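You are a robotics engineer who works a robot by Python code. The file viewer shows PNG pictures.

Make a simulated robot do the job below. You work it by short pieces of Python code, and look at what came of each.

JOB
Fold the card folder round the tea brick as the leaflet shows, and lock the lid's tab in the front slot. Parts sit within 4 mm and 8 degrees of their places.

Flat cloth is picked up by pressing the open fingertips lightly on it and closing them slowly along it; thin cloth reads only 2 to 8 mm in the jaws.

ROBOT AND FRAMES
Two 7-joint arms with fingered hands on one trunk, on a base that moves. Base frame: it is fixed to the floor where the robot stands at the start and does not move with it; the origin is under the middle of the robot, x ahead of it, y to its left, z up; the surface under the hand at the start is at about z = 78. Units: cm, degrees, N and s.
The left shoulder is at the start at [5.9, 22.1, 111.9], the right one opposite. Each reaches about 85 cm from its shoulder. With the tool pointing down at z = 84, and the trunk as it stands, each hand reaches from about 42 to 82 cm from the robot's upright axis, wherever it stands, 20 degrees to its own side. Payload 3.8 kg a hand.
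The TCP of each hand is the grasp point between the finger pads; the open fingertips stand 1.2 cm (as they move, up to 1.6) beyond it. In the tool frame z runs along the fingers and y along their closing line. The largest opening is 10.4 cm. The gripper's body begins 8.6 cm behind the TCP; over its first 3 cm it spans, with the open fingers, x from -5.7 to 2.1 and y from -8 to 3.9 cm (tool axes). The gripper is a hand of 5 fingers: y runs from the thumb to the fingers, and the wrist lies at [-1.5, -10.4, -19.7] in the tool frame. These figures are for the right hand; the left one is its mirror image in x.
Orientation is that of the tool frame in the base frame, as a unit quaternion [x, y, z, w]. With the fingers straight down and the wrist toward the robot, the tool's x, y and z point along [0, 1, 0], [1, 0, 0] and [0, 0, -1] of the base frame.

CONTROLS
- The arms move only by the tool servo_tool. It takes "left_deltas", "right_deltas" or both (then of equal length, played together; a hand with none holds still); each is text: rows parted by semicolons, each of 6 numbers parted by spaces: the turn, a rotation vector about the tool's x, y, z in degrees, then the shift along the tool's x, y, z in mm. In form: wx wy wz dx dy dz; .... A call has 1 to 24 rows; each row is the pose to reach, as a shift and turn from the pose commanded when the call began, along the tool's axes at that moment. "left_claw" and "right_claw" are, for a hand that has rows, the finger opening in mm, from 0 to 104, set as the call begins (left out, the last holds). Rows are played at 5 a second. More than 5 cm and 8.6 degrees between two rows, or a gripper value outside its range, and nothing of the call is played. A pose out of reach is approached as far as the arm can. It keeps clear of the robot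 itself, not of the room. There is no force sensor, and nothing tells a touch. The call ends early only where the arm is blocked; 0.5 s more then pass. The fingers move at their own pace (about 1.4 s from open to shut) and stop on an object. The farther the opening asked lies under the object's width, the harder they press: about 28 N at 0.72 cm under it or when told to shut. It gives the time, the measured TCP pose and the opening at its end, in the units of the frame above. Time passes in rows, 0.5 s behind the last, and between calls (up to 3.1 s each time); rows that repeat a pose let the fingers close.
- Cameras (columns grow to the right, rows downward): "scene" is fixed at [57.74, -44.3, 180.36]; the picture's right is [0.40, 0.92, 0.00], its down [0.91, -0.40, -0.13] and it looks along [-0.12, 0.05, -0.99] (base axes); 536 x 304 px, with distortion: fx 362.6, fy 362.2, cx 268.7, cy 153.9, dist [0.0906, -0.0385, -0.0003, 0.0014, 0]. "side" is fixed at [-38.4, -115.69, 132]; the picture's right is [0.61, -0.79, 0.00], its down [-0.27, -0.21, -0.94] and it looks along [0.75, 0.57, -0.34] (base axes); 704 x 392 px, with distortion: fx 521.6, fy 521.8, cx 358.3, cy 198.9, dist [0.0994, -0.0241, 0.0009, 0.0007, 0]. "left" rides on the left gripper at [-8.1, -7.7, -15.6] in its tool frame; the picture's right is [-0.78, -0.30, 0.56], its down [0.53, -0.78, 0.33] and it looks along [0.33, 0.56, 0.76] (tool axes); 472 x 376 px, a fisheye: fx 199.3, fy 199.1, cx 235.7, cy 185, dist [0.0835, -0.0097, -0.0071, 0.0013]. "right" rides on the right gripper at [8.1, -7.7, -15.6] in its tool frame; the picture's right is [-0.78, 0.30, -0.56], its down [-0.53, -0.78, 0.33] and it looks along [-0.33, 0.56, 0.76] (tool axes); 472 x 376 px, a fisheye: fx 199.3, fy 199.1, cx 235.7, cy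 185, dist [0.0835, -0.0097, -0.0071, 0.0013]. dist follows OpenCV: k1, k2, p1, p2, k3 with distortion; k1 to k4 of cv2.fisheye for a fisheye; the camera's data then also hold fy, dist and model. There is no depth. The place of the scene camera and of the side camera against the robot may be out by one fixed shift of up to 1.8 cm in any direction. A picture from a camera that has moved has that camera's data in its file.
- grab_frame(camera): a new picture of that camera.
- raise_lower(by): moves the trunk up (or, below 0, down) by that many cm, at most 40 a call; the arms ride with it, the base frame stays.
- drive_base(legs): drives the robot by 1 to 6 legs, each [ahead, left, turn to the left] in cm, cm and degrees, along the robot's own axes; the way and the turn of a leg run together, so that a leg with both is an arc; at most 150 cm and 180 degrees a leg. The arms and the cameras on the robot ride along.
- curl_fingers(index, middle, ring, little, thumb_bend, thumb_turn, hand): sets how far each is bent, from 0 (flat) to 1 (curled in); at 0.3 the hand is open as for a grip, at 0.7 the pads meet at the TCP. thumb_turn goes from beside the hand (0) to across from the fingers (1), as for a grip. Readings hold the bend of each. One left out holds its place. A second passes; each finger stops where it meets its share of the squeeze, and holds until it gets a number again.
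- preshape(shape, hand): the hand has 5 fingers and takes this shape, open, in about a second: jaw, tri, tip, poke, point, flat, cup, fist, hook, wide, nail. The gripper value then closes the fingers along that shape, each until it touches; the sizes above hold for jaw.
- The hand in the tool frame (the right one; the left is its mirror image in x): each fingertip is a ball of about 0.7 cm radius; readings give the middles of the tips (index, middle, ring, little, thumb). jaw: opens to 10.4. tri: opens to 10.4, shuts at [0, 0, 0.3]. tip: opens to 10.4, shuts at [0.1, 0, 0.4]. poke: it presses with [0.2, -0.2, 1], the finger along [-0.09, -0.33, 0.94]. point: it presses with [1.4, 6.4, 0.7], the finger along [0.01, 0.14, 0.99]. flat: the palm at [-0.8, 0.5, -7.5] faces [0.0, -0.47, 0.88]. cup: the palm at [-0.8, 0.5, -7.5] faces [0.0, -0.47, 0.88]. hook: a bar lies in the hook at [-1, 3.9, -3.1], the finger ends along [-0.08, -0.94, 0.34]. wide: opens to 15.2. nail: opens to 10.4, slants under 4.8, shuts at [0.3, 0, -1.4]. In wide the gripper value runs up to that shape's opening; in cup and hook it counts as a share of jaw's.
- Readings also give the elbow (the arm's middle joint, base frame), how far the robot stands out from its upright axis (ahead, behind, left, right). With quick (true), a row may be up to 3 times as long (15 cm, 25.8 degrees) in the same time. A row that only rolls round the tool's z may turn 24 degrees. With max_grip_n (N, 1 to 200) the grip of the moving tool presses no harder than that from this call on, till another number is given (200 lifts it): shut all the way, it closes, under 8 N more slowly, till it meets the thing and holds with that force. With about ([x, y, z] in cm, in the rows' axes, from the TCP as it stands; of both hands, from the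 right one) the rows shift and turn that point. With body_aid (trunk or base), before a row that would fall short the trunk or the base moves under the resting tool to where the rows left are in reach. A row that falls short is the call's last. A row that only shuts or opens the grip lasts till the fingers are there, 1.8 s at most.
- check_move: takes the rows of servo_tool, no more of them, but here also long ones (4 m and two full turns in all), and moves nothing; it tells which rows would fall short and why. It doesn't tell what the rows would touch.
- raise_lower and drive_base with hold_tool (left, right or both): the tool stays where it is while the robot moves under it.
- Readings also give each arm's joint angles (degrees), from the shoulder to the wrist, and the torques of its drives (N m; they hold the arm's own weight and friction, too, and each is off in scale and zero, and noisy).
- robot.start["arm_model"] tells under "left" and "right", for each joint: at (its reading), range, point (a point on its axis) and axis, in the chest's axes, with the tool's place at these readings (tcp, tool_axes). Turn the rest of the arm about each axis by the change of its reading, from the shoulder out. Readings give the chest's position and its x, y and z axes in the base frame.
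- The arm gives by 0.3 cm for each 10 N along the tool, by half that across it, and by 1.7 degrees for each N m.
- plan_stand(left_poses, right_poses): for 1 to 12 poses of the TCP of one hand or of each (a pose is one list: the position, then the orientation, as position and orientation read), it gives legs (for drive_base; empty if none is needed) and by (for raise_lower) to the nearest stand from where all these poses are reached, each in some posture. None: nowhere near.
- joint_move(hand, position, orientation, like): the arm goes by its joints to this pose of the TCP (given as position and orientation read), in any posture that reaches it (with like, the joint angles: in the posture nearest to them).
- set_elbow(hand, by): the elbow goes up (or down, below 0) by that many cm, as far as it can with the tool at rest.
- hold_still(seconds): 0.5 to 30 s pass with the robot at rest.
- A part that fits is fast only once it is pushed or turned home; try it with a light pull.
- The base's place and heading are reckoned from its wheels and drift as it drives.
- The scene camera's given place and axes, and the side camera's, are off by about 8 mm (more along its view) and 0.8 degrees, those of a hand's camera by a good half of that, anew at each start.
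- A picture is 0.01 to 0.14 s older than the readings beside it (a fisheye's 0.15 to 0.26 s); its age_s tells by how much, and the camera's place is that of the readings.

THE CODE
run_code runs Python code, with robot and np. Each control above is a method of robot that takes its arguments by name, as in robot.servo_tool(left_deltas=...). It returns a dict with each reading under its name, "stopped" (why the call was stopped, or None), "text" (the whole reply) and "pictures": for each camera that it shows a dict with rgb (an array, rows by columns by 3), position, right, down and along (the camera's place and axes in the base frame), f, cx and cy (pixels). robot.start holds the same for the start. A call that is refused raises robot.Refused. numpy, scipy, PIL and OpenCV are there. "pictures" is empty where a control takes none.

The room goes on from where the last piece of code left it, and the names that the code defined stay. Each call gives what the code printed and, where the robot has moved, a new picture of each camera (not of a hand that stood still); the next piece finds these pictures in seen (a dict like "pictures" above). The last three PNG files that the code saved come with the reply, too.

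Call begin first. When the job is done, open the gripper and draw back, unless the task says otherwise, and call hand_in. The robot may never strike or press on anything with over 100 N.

Request:
begin()

```text
The code runs in /workdir/runs/start0.
t: 0.0
left_position: [49.07, -7.93, 104.85]
left_orientation: [0.707, 0.707, 0.0, 0.0]
left_opening: 10.37
left_shape: jaw
left_bend: [0.3, 0.3, 0.3, 0.3, 0.3, 0.97]
left_fingertips: [[-0.54, 5.85, 0.21], [1.09, 5.96, 0.4], [2.77, 5.99, 0.02], [4.33, 5.62, -1.95], [-0.01, -5.92, 0.18]]
left_joint angles: [87.0, 2.8, -56.8, 97.9, 38.1, -115.2, 67.1]
left_joint torques: [17.25, -2.13, 5.41, 1.85, -0.61, 0.65, 0.04]
left_elbow: [34.54, 20.79, 106.87]
right_position: [37.55, -46.36, 100.12]
right_orientation: [0.707, 0.707, 0.0, 0.001]
right_opening: 10.34
right_shape: jaw
right_bend: [0.3, 0.3, 0.3, 0.3, 0.3, 0.97]
right_fingertips: [[0.63, 5.8, 0.16], [-1.07, 5.88, 0.39], [-2.78, 5.92, -0.04], [-4.32, 5.68, -1.92], [-0.01, -5.94, 0.24]]
right_joint angles: [-1.2, 52.2, 52.6, 124.5, 68.7, -101.9, 2.7]
right_joint torques: [3.64, 14.92, 5.63, 1.81, -0.04, 0.94, -0.19]
right_elbow: [4.65, -46.88, 95.97]
trunk travel left (down, up): [-20.0, 25.6]
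robot x, y, heading: [0.39, -0.1, -0.2]
stands out: [56.7, 31.7, 29.5, 52.9]
chest position: [2.02, -0.05, 112.63]
chest axes: [[0.9851, 0.0, -0.1721], [0.0, 1.0, 0.0001], [0.1721, -0.0001, 0.9851]]
at 0 s; pictures: scene, right, left, side
```

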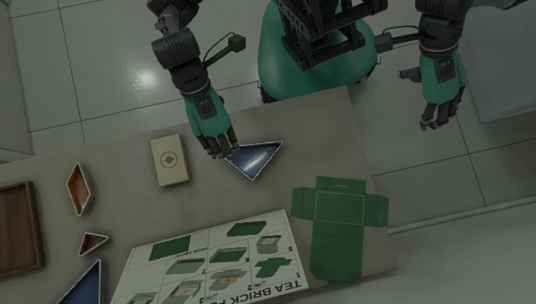

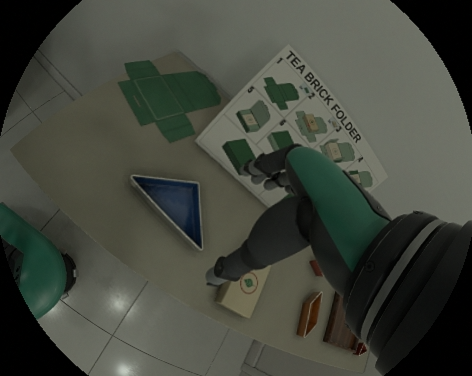

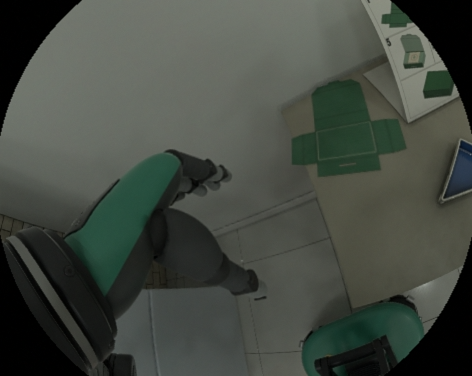

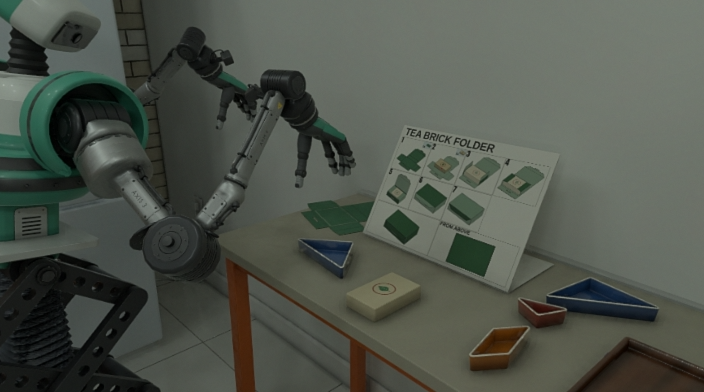

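```python
import numpy as np, cv2, os, json
from PIL import Image
from scipy.spatial.transform import Rotation as Rot
st=robot.start
print([k for k in st.keys()])
for k,v in st['pictures'].items():
    print(k,{a:(b if a!='rgb' else b.shape) for a,b in v.items()})
print(st['arm_model'])
def save(name,img): Image.fromarray(img).save(name)
def crop(pic,x0,y0,x1,y1,s=4,gain=1.6,name='crop.png',rot=0):
    im=pic['rgb'] if isinstance(pic,dict) else pic
    c=im[y0:y1,x0:x1]
    c=cv2.resize(c,None,fx=s,fy=s,interpolation=cv2.INTER_CUBIC)
    c=np.clip(c.astype(float)*gain,0,255).astype(np.uint8)
    if rot: c=np.ascontiguousarray(np.rot90(c,rot))
    save(name,c); return c
P=st['pictures']
crop(P['side'],350,110,570,300,5,1.7,'a.png')
crop(P['scene'],100,160,410,304,4,1.7,'b.png',2)
crop(P['right'],110,35,400,230,4,1.7,'c.png')
```

```text
['stopped', 'text', 't', 'left_position', 'left_orientation', 'left_opening', 'left_shape', 'left_bend', 'left_fingertips', 'left_joint angles', 'left_joint torques', 'left_elbow', 'right_position', 'right_orientation', 'right_opening', 'right_shape', 'right_bend', 'right_fingertips', 'right_joint angles', 'right_joint torques', 'right_elbow', 'trunk travel left (down, up)', 'robot x, y, heading', 'stands out', 'chest position', 'chest axes', 'pictures', 'arm_model']
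scene {'position': array([ 57.74, -44.3 , 180.36]), 'right': array([0.4006, 0.9162, 0.    ]), 'down': array([ 0.9085, -0.3973, -0.1294]), 'along': array([-0.1186,  0.0518, -0.9916]), 'f': 362.6, 'cx': 268.7, 'cy': 153.9, 'fy': 362.2, 'dist': array([ 0.0906, -0.0385, -0.0003,  0.0014,  0.    ]), 'model': 'radial', 'age_s': 0.032, 'rgb': (304, 536, 3)}
right {'position': array([ 29.85, -38.2 , 115.76]), 'right': array([ 0.2966, -0.7767,  0.5557]), 'down': array([-0.7782, -0.5339, -0.3309]), 'along': array([ 0.5537, -0.3343, -0.7627]), 'f': 199.3, 'cx': 235.7, 'cy': 185.0, 'fy': 199.1, 'dist': array([ 0.0835, -0.0097, -0.0071,  0.0013]), 'model': 'fisheye', 'age_s': 0.222, 'rgb': (376, 472, 3)}
left {'position': array([ 41.29, -16.13, 120.53]), 'right': array([-0.2956, -0.7765, -0.5565]), 'down': array([-0.7776,  0.5341, -0.332 ]), 'along': array([ 0.555 ,  0.3345, -0.7617]), 'f': 199.3, 'cx': 235.7, 'cy': 185.0, 'fy': 199.1, 'dist': array([ 0.0835, -0.0097, -0.0071,  0.0013]), 'model': 'fisheye', 'age_s': 0.218, 'rgb': (376, 472, 3)}
side {'position': array([ -38.4 , -115.69,  132.  ]), 'right': array([ 0.6079, -0.794 ,  0.    ]), 'down': array([-0.2681, -0.2053, -0.9413]), 'along': array([ 0.7474,  0.5722, -0.3376]), 'f': 521.6, 'cx': 358.3, 'cy': 198.9, 'fy': 521.8, 'dist': array([ 0.0994, -0.0241,  0.0009,  0.0007,  0.    ]), 'model': 'radial', 'age_s': 0.029, 'rgb': (392, 704, 3)}
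{'left': {'at': [87.01, 2.76, -56.75, 97.94, 38.14, -115.17, 67.13], 'range': [[-66.0, 170.0], [-23.0, 147.0], [-147.0, 147.0], [2.0, 144.0], [-164.0, 164.0], [-115.0, 115.0], [-172.0, 172.0]], 'point': [[3.97, 15.22, 0.02], [3.97, 22.12, 0.02], [12.71, 22.55, -0.43], [33.3, 21.06, 0.12], [35.52, 12.11, 5.94], [33.96, -6.49, 18.15], [37.98, -6.49, 14.39]], 'axis': [[0.0, -1.0, 0.0001], [0.0519, 0.0001, 0.9987], [-0.9975, -0.0481, 0.0518], [-0.017, -0.5477, -0.8365], [0.0698, 0.8339, -0.5475], [-0.6294, -0.389, -0.6728], [-0.7302, -0.0003, 0.6832]], 'slides': [False, False, False, False, False, False, False], 'tcp': [47.64, -7.99, 0.51], 'tool_axes': [[-0.0004, 1.0, -0.0001], [0.9851, 0.0004, 0.172], [0.172, 0.0, -0.9851]]}, 'right': {'at': [-1.17, 52.21, 52.62, 124.53, 68.71, -101.88, 2.75], 'range': [[-66.0, 170.0], [-23.0, 147.0], [-147.0, 147.0], [2.0, 144.0], [-164.0, 164.0], [-115.0, 115.0], [-172.0, 172.0]], 'point': [[3.97, -15.19, 0.02], [3.97, -22.1, 0.03], [3.86, -29.02, -5.34], [5.44, -46.61, -16.04], [11.88, -48.86, -7.54], [23.42, -47.82, 11.52], [27.44, -47.82, 7.76]], 'axis': [[0.0, -1.0, 0.0001], [-0.9998, 0.0, 0.0202], [-0.0124, -0.7903, -0.6126], [-0.7848, -0.372, 0.4958], [0.5175, 0.0469, 0.8544], [0.0328, -0.9989, 0.0349], [0.7302, 0.0001, -0.6832]], 'slides': [False, False, False, False, False, False, False], 'tcp': [37.1, -46.32, -6.12], 'tool_axes': [[-0.0001, 1.0, 0.0], [0.9851, 0.0001, 0.172], [0.172, 0.0001, -0.9851]]}}
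at 0 s; pictures: a.png, b.png, c.png
```

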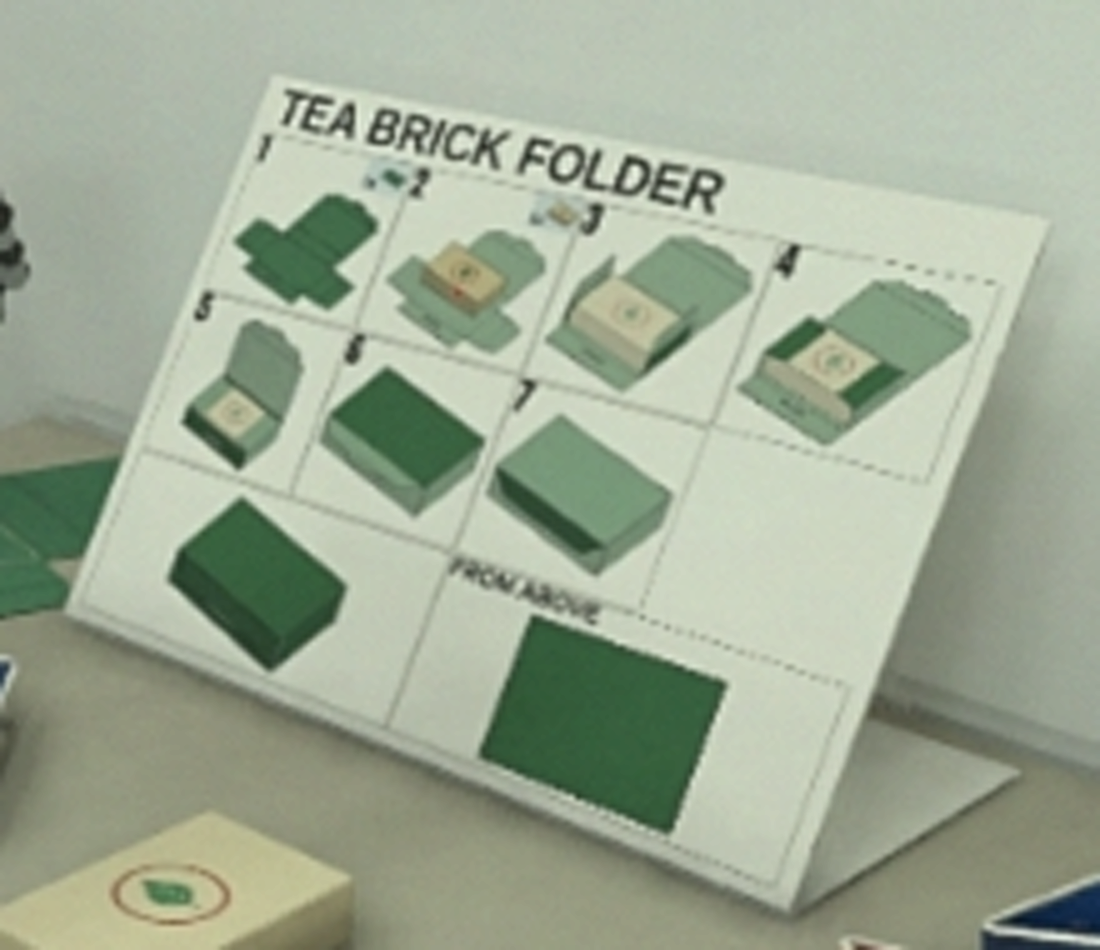

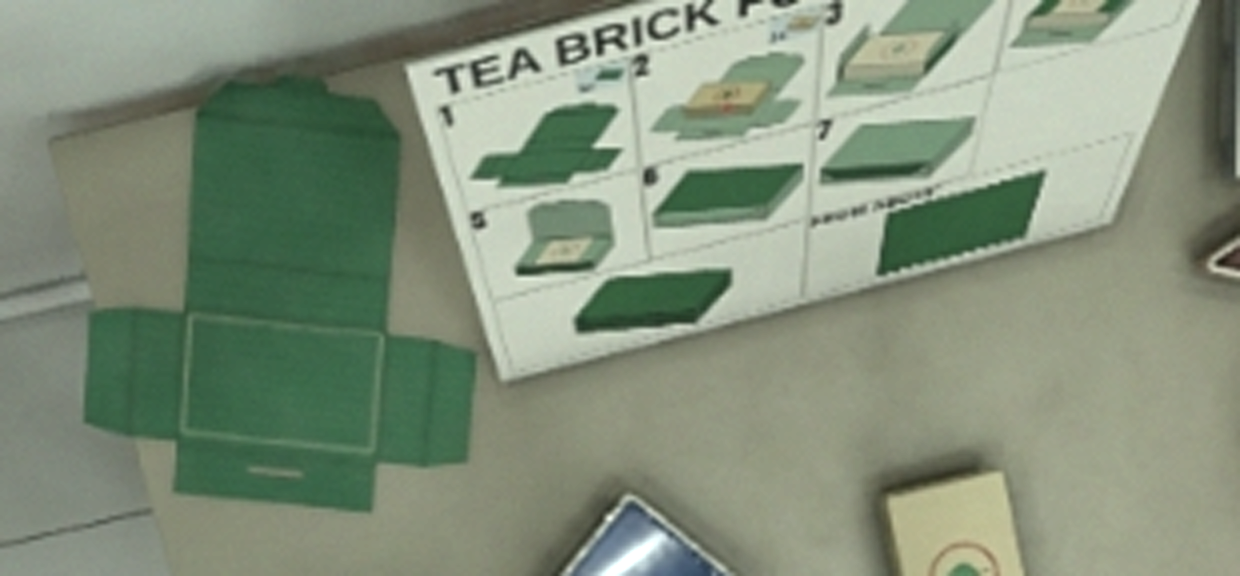

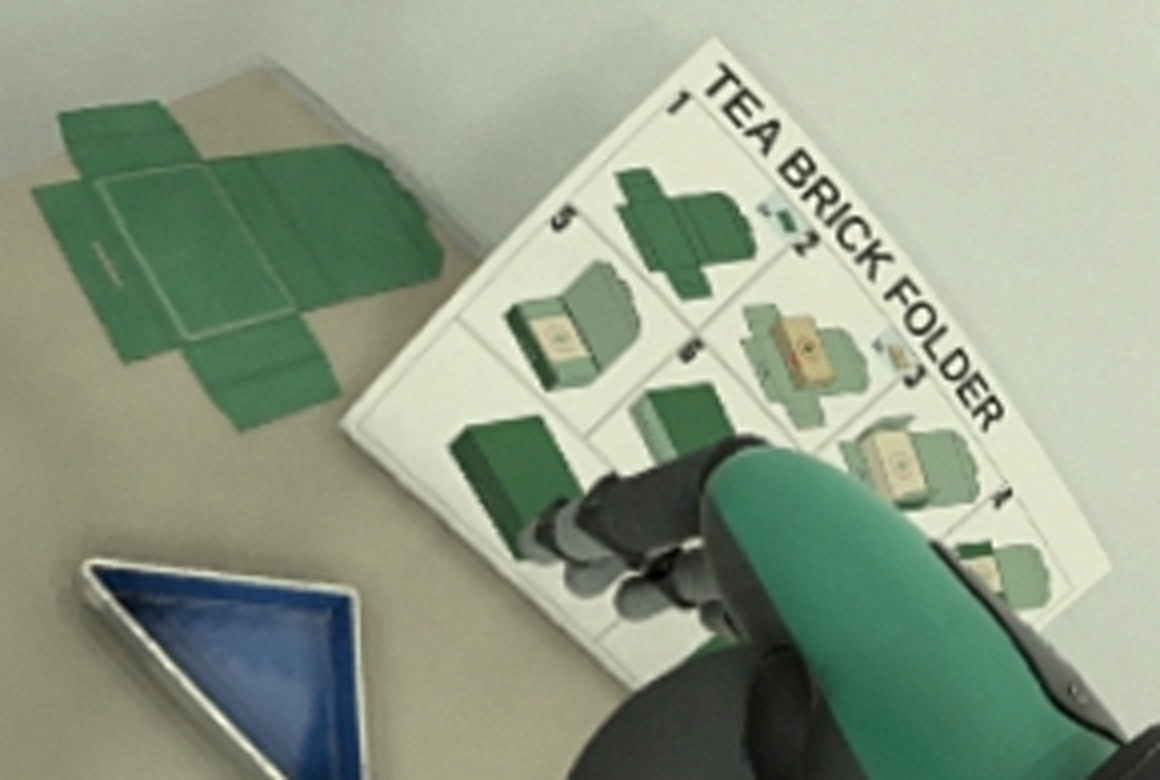

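```python
def camR(p): 
    return np.array([p['right'],p['down'],p['along']],float)
def proj(p,X):
    X=np.atleast_2d(np.array(X,float))
    C=(X-np.array(p['position']))@camR(p).T
    d=p['dist']
    if p['model']=='fisheye':
        r=np.hypot(C[:,0],C[:,1]); th=np.arctan2(r,C[:,2])
        td=th*(1+d[0]*th**2+d[1]*th**4+d[2]*th**6+d[3]*th**8)
        s=td/np.maximum(r,1e-9)
        u=p['f']*C[:,0]*s+p['cx']; v=p['fy']*C[:,1]*s+p['cy']
    else:
        x=C[:,0]/C[:,2]; y=C[:,1]/C[:,2]; r2=x*x+y*y
        k=1+d[0]*r2+d[1]*r2**2+d[4]*r2**3
        xd=x*k+2*d[2]*x*y+d[3]*(r2+2*x*x); yd=y*k+d[2]*(r2+2*y*y)+2*d[3]*x*y
        u=p['f']*xd+p['cx']; v=p['fy']*yd+p['cy']
    return np.stack([u,v],1)
def ray(p,uv):
    uv=np.atleast_2d(np.array(uv,float))
    xd=(uv[:,0]-p['cx'])/p['f']; yd=(uv[:,1]-p['cy'])/p['fy']; d=p['dist']
    if p['model']=='fisheye':
        td=np.hypot(xd,yd); th=td.copy()
        for i in range(30):
            th=td/(1+d[0]*th**2+d[1]*th**4+d[2]*th**6+d[3]*th**8)
        s=np.sin(th)/np.maximum(td,1e-9)
        C=np.stack([xd*s,yd*s,np.cos(th)],1)
    else:
        x=xd.copy();y=yd.copy()
        for i in range(30):
            r2=x*x+y*y;k=1+d[0]*r2+d[1]*r2**2+d[4]*r2**3
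            x=(xd-(2*d[2]*x*y+d[3]*(r2+2*x*x)))/k; y=(yd-(d[2]*(r2+2*y*y)+2*d[3]*x*y))/k
        C=np.stack([x,y,np.ones_like(x)],1); C/=np.linalg.norm(C,axis=1,keepdims=True)
    return C@np.linalg.inv(camR(p)).T
def onz(p,uv,z):
    D=ray(p,uv); o=np.array(p['position'])
    return o+D*((z-o[2])/D[:,2])[:,None]
def ortho(p,x0,x1,y0,y1,z,s=20,gain=1.7,grid=5,name=None):
    # picture: up = +x, left = +y
    H=int((x1-x0)*s);W=int((y1-y0)*s)
    xs=x1-(np.arange(H)+.5)/s; ys=y1-(np.arange(W)+.5)/s
    X,Y=np.meshgrid(xs,ys,indexing='ij')
    uv=proj(p,np.stack([X.ravel(),Y.ravel(),np.full(X.size,z)],1)).astype(np.float32)
    im=cv2.remap(p['rgb'],uv[:,0].reshape(H,W),uv[:,1].reshape(H,W),cv2.INTER_CUBIC)
    im=np.clip(im*float(gain),0,255).astype(np.uint8)
    if grid:
        ov=im.copy()
        for x in np.arange(np.ceil(x0/grid)*grid,x1,grid):
            r=int((x1-x)*s); cv2.line(ov,(0,r),(W,r),(255,255,0),1); cv2.putText(im,'%g'%x,(2,r-2),0,.45,(255,0,0),1);cv2.putText(ov,'%g'%x,(2,r-2),0,.45,(255,0,0),1)
        for y in np.arange(np.ceil(y0/grid)*grid,y1,grid):
            c=int((y1-y)*s); cv2.line(ov,(c,0),(c,H),(255,255,0),1); cv2.putText(im,'%g'%y,(c+2,12),0,.45,(255,0,0),1);cv2.putText(ov,'%g'%y,(c+2,12),0,.45,(255,0,0),1)
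        im=cv2.addWeighted(im,.7,ov,.3,0)
    if name: save(name,im)
    return im
ortho(P['scene'],20,95,-95,0,78,12,name='a.png')
ortho(P['left'],45,95,-45,0,78,20,name='b.png')
ortho(P['right'],20,95,-95,0,78,12,name='c.png');
```

```text
at 0 s; pictures: a.png, b.png, c.png
```

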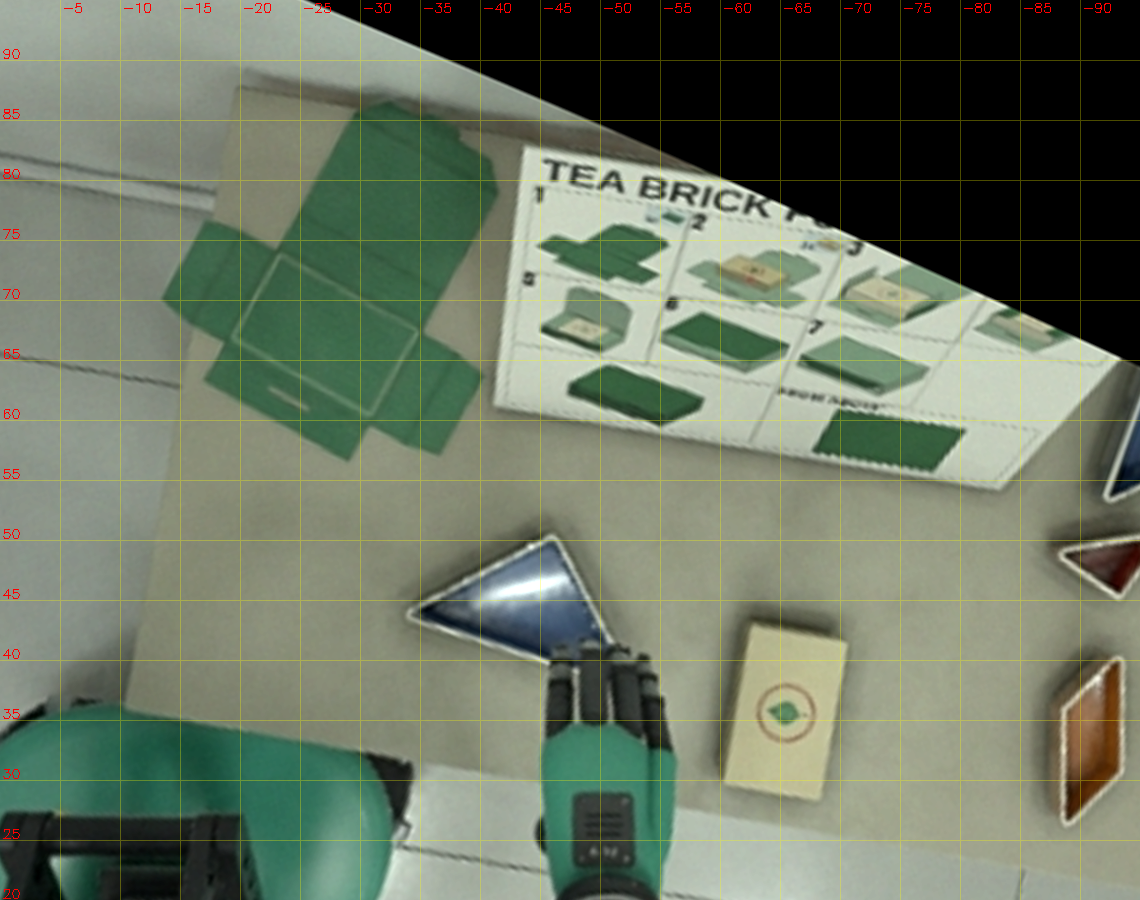

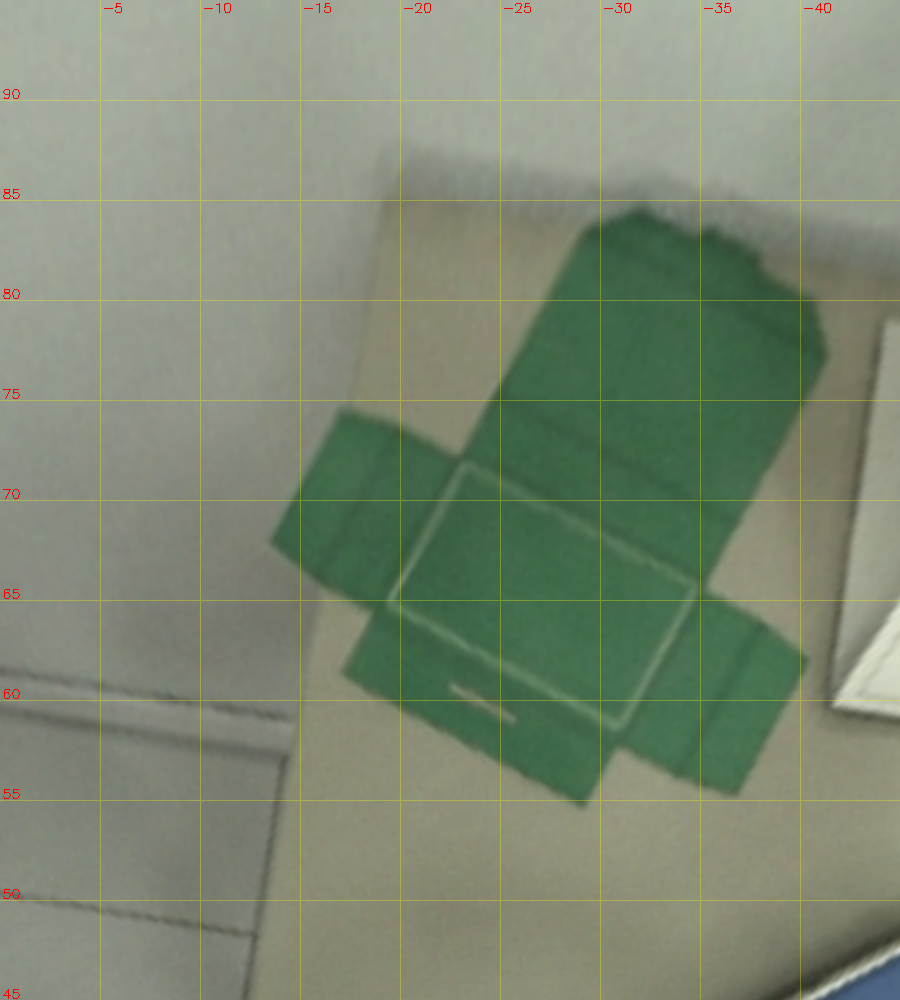

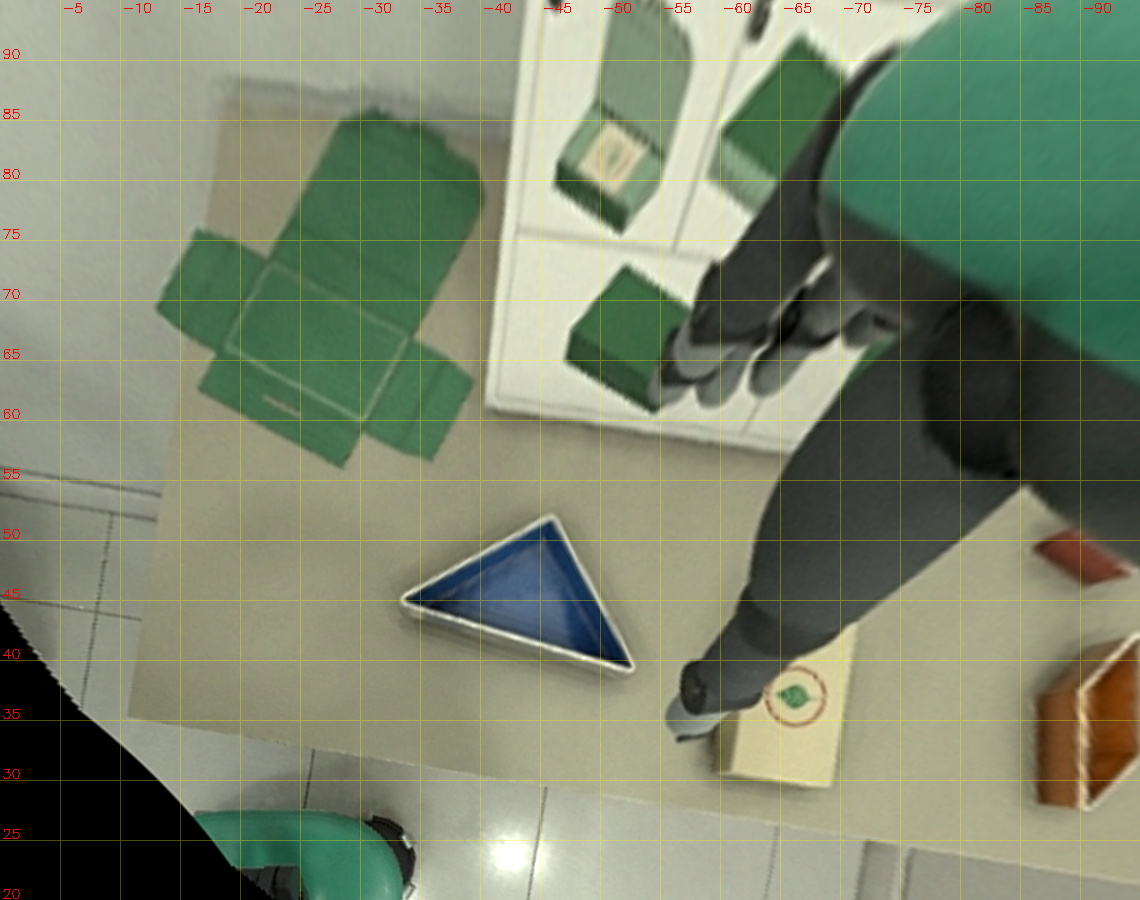

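```python
ortho(P['scene'],-50,110,-80,100,0,5,grid=10,name='a.png')
ortho(P['left'],-50,110,-80,100,0,5,grid=10,name='b.png')
crop(P['side'],0,0,704,392,2,1.7,'c.png');
```

```text
at 0 s; pictures: a.png, b.png, c.png
```

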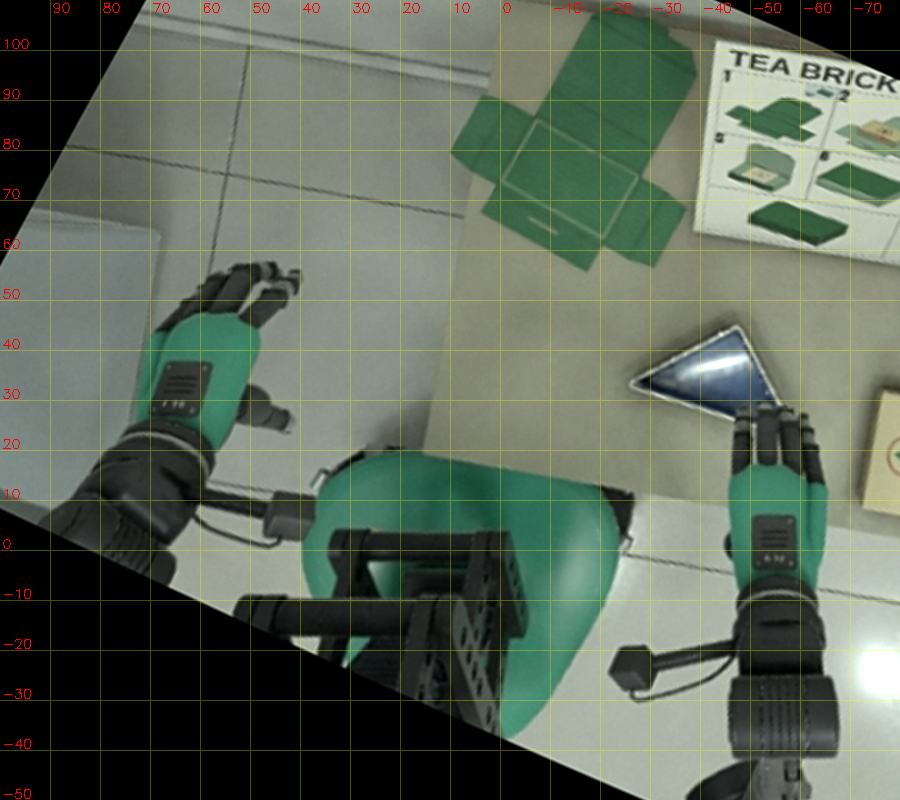

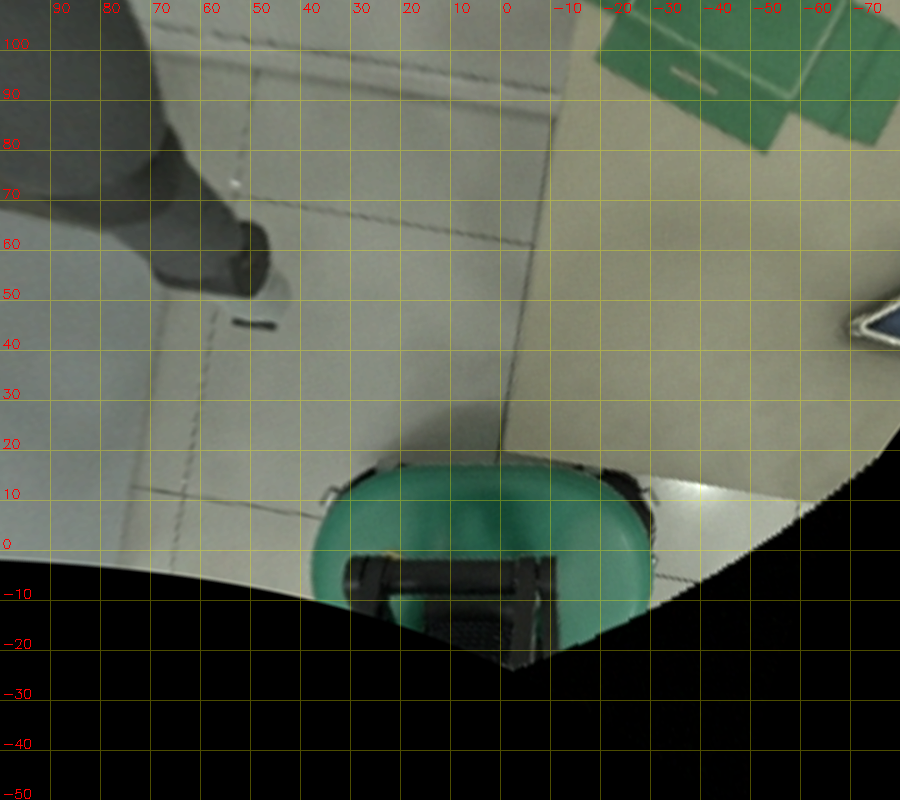

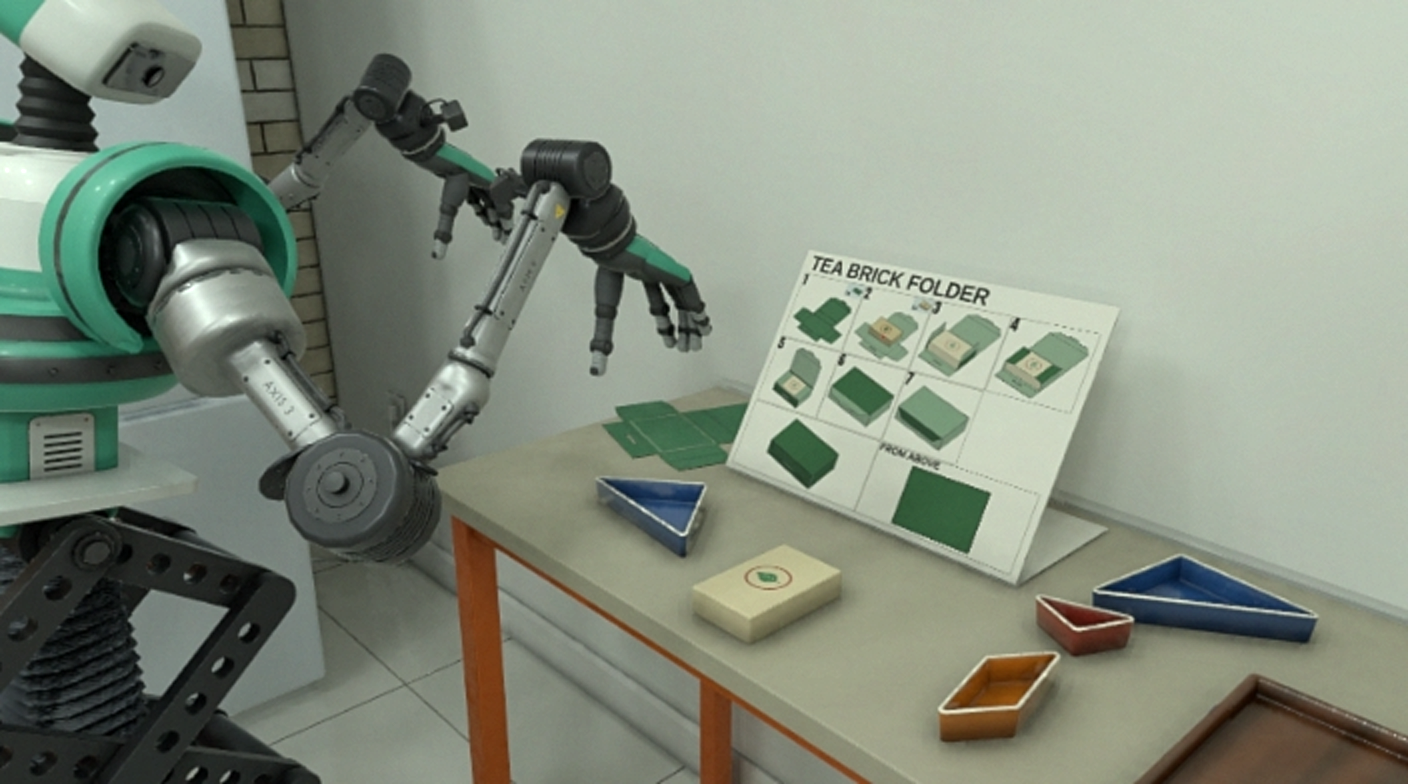

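```python
from scipy.spatial.transform import Slerp
def tri(pairs):
    A=np.zeros((3,3));b=np.zeros(3);L=[]
    for p,uv in pairs:
        d=ray(p,uv)[0];d/=np.linalg.norm(d);o=np.array(p['position']);M=np.eye(3)-np.outer(d,d);A+=M;b+=M@o;L.append((M,o))
    X=np.linalg.solve(A,b)
    return X,[float(np.linalg.norm(M@(X-o))) for M,o in L]
np.set_printoptions(precision=2,suppress=True,linewidth=150)
LAST={'r':st}
def meas(h,r=None):
    r=r or LAST['r']
    return np.array(r[h+'_position'],float),Rot.from_quat(r[h+'_orientation']).as_matrix()
CMD={h:meas(h) for h in ('left','right')}
PICS=dict(P)
def upd(r):
    LAST['r']=r
    for k,v in r.get('pictures',{}).items(): PICS[k]=v
    return r
def sync(hs=('left','right')):
    for h in hs: CMD[h]=meas(h)
def rep(hs=('left','right')):
    r=LAST['r']
    for h in hs:
        p,R=meas(h);pc,Rc=CMD[h]
        print(h,'p',p,'err',p-pc,'rot err',np.degrees(Rot.from_matrix(R@Rc.T).as_rotvec()),'open',r[h+'_opening'],'J',np.array(r[h+'_joint angles']).round(0),'elb',np.array(r[h+'_elbow']).round(0))
def interp(p0,R0,p1,R1,n):
    dv=Rot.from_matrix(R0.T@R1).as_rotvec()
    return [(p0+(p1-p0)*t,R0@Rot.from_rotvec(dv*t).as_matrix()) for t in np.arange(1,n+1)/n]
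def nsteps(p0,R0,p1,R1,step,ang):
    return max(1,int(np.ceil(np.linalg.norm(p1-p0)/step-1e-6)),int(np.ceil(np.degrees(np.linalg.norm(Rot.from_matrix(R0.T@R1).as_rotvec()))/ang-1e-6)))
def rows(h,path,base=None):
    p0,R0=base or CMD[h];out=[]
    for p,R in path:
        w=np.degrees(Rot.from_matrix(R0.T@R).as_rotvec());d=R0.T@(p-p0)*10
        out.append(' '.join('%.3f'%x for x in (*w,*d)))
    return '; '.join(out)
def play(paths,claw=None,**kw):
    n=max(len(v) for v in paths.values())
    paths={h:v+[v[-1]]*(n-len(v)) for h,v in paths.items()}
    for i in range(0,n,24):
        a={h+'_deltas':rows(h,v[i:i+24]) for h,v in paths.items()}
        if claw and i==0:
            for h,c in claw.items(): a[h+'_claw']=c
        r=upd(robot.servo_tool(**a,**kw))
        if r['stopped']:
            print('STOPPED',r['stopped']); sync(list(paths)); return False
        for h,v in paths.items(): CMD[h]=v[i:i+24][-1]
    return True
def mkpath(h,wps,step=3,ang=7):
    p0,R0=CMD[h];path=[]
    for p1,R1 in wps:
        p1=p0 if p1 is None else np.array(p1,float);R1=R0 if R1 is None else R1
        path+=interp(p0,R0,p1,R1,nsteps(p0,R0,p1,R1,step,ang));p0,R0=p1,R1
    return path
def go(h,p=None,R=None,step=3,ang=7,claw=None,hold=0,**kw):
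    path=mkpath(h,[(p,R)],step,ang);path+=[path[-1]]*hold
    return play({h:path},claw=None if claw is None else {h:claw},**kw)
def chk(h,wps):
    r=robot.check_move(**{h+'_deltas':rows(h,[(np.array(p,float),R) for p,R in wps])});return r['text']
R0=np.array([[0,1,0],[1,0,0],[0,0,-1.]]).T
def Rz(a): return Rot.from_euler('z',a,degrees=True).as_matrix()
def Rx(a): return Rot.from_euler('x',a,degrees=True).as_matrix()
def Ry(a): return Rot.from_euler('y',a,degrees=True).as_matrix()
def grab(c):
    r=robot.grab_frame(camera=c)
    PICS[c]=r['pictures'][c];return PICS[c]
# leaflet corners
print('TL',tri([(P['side'],(350+272/5,110+75/5)),(P['right'],(110+716/4,35+38/4)),(P['scene'],(410-407/4,304-62/4))]))
print('BL',tri([(P['side'],(350+65/5,110+615/5)),(P['right'],(110+343/4,35+428/4)),(P['scene'],(410-503/4,304-382/4))]))
print('TR',tri([(P['side'],(350+1050/5,110+218/5)),(P['right'],(110+1112/4,35+568/4))]))
print('BR',tri([(P['side'],(350+793/5,110+912/5)),(P['scene'],(410-1112/4,304-225/4))]))
print(chk('right',[([45,-48,108],R0)]))
print(st['text'][:300])
```

```text
TL (array([ 76.47, -43.39, 104.24]), [0.43399086418252136, 0.3440355676248133, 0.6026267445509744])
BL (array([ 61.26, -40.99,  77.88]), [0.06701483850520969, 0.10441152314412804, 0.15062787860455049])
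TR (array([ 69.41, -84.77, 104.39]), [0.04967118576166829, 0.04967118576166571])
BR (array([ 54.16, -82.94,  78.59]), [0.09407867681270571, 0.09407867681269352])
every row is in reach
right fingertips at the last pose, as now bent (base frame): [[50.8, -47.4, 107.8], [50.9, -49.1, 107.6], [50.9, -50.8, 108.0], [50.7, -52.3, 109.9], [39.1, -48.0, 107.9]]
t: 0.0
left_position: [49.07, -7.93, 104.85]
left_orientation: [0.707, 0.707, 0.0, 0.0]
left_opening: 10.37
left_shape: jaw
left_bend: [0.3, 0.3, 0.3, 0.3, 0.3, 0.97]
left_fingertips: [[-0.54, 5.85, 0.21], [1.09, 5.96, 0.4], [2.77, 5.99, 0.02], [4.33, 5.62, -1.95], [-0.01, -5.92, 0.18]]
left_joint a
at 0 s; pictures: scene, side
```

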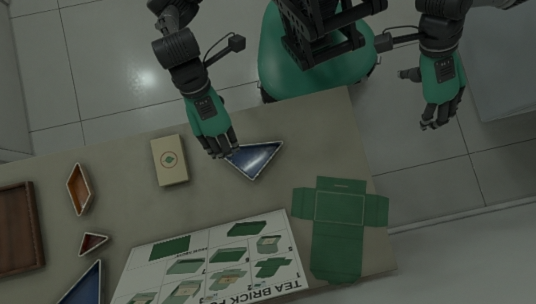

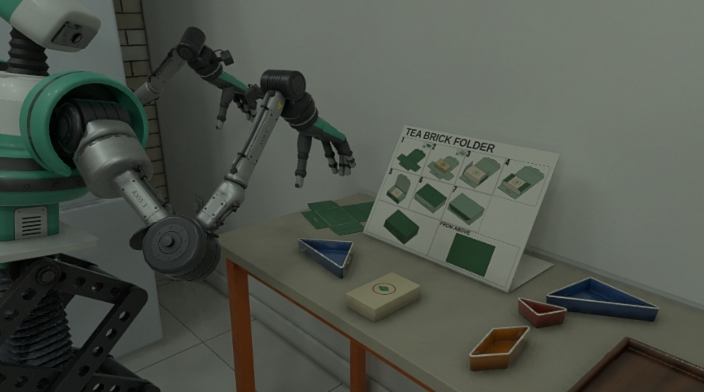

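```python
upd(robot.preshape(shape='fist',hand='right'))
print(chk('right',[([52,-66,97],R0)]))
go('right',[52,-66,97],R0)
rep()
TL=np.array([76.47,-43.39,104.24]);BL=np.array([61.26,-40.99,77.88]);BR=np.array([54.16,-82.94,78.3])
def plane(p,o,ex,ey,w,h,s=25,gain=1.7,name=None):
    H=int(h*s);W=int(w*s)
    V,U=np.meshgrid((np.arange(H)+.5)/s,(np.arange(W)+.5)/s,indexing='ij')
    X=np.array(o)+U.reshape(-1,1)*ex+V.reshape(-1,1)*ey
    uv=proj(p,X).astype(np.float32)
    im=cv2.remap(p['rgb'],uv[:,0].reshape(H,W),uv[:,1].reshape(H,W),cv2.INTER_CUBIC)
    im=np.clip(im*float(gain),0,255).astype(np.uint8)
    if name: save(name,im)
    return im
ex=(BR-BL)/np.linalg.norm(BR-BL);ey=(BL-TL)/np.linalg.norm(BL-TL)
plane(PICS['right'],TL-ex,ex,ey,45,31,32,name='a.png');
```

```text
every row is in reach
right fingertips at the last pose, as now bent (base frame): [[51.4, -65.4, 102.4], [51.3, -66.9, 102.5], [51.0, -68.5, 102.9], [50.9, -69.8, 103.0], [54.1, -63.8, 99.0]]
left p [ 49.06  -7.93 104.83] err [-0.01  0.   -0.02] rot err [0. 0. 0.] open 10.37 J [  87.    3.  -57.   98.   38. -115.   67.] elb [ 35.  21. 107.]
right p [ 51.87 -65.96  96.95] err [-0.13  0.04 -0.05] rot err [0.08 0.08 0.  ] open 0.0 J [ 57.  68.  -9.  55.  72. -79. -30.] elb [ 16. -49. 106.]
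at 4 s; pictures: scene, right, side, a.png
```

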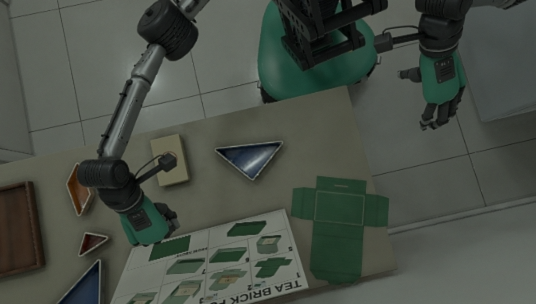

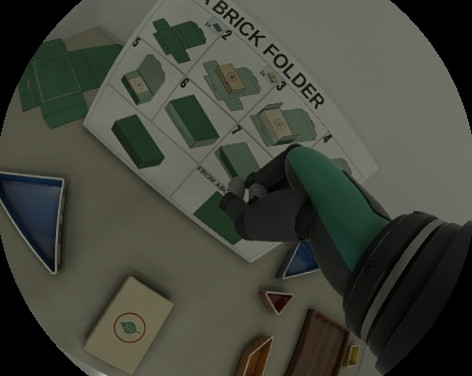

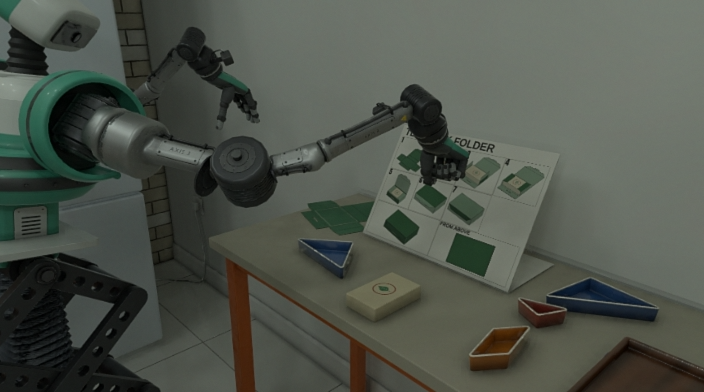

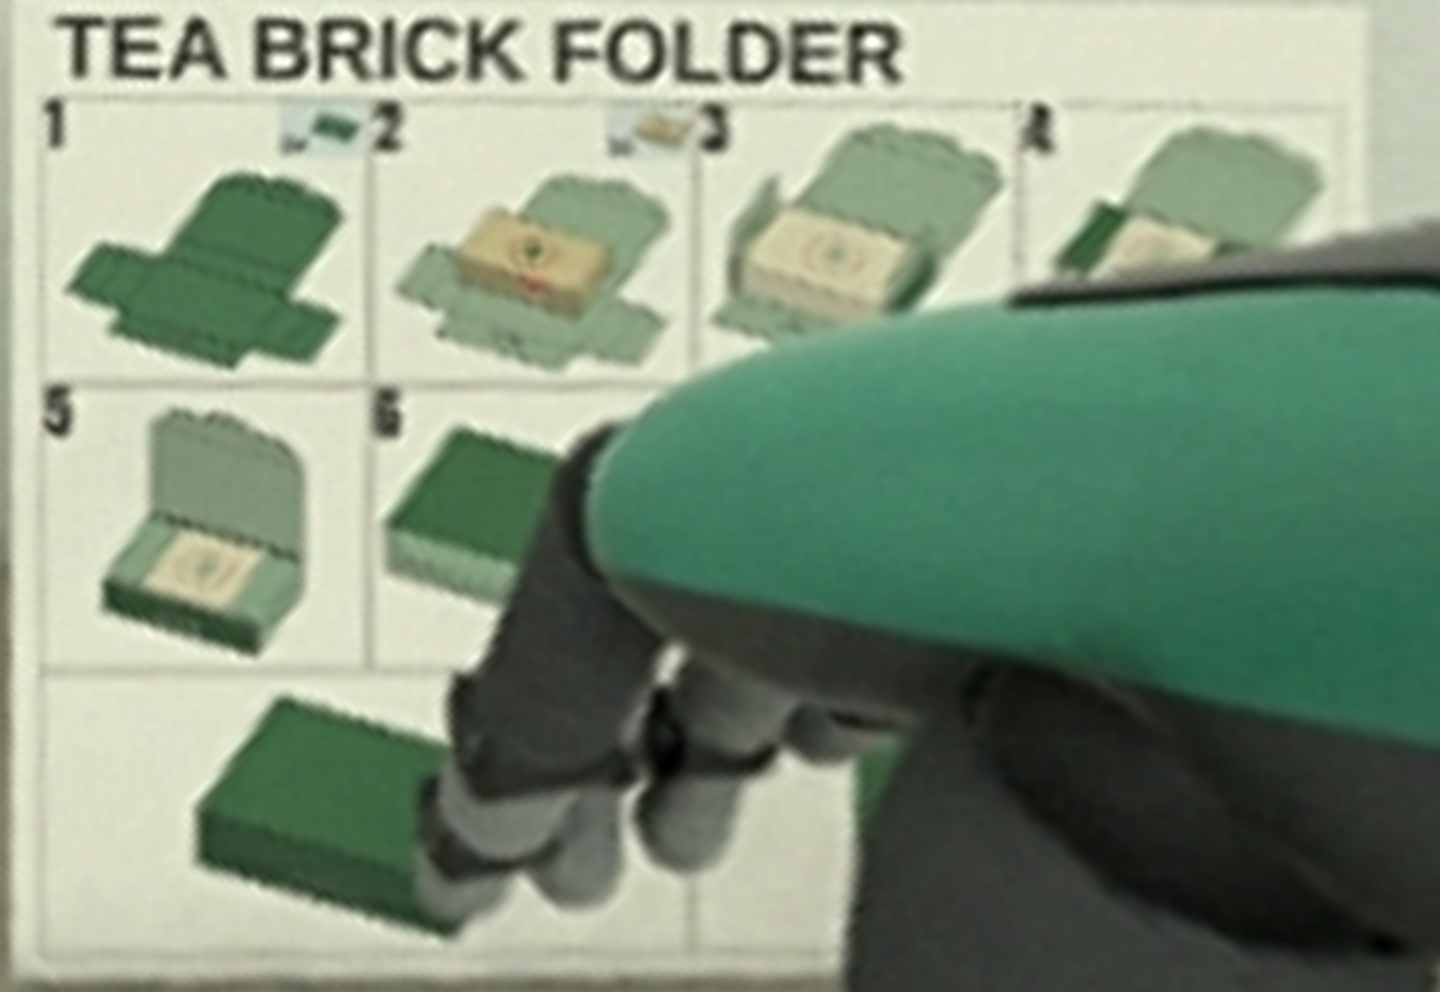

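```python
print(LAST['r']['pictures'].keys(), seen.keys())
PICS.update(seen)
Pa=dict(seen)
plane(seen['right'],TL-ex,ex,ey,45,31,32,gain=2,name='a.png');
print(chk('right',[([50,-76,96],R0)]))
go('right',[50,-76,96],R0)
rep(['right'])
p=grab('right');Pb=p
plane(p,TL-ex,ex,ey,45,31,32,gain=2,name='b.png');
```

```text
dict_keys([]) dict_keys(['scene', 'right', 'left', 'side'])
right hand would fall short: row 1 (row 1: the arm is stretched; short by 3.4 cm and 0.0 degrees; no clear posture reaches the last pose from here; it does with the base 0.0 cm ahead and -10.0 to the left; it does with the tool turned by [-21.0, -21.0, 0.0] degrees about the base axes; with body_aid the robot looks for a place from which the rows are in reach)
right fingertips at the last pose, as now bent (base frame): [[49.5, -75.4, 101.8], [49.3, -77.0, 101.8], [49.1, -78.5, 102.2], [49.0, -79.7, 102.7], [51.8, -74.0, 98.0]]
right p [ 50.87 -72.26  96.26] err [0.87 3.74 0.26] rot err [0.08 0.08 0.16] open 0.0 J [ 95.  59. -17.  13.  52. -77. -55.] elb [ 22. -47. 113.]
at 5 s; pictures: scene, right, side, a.png, b.png
```

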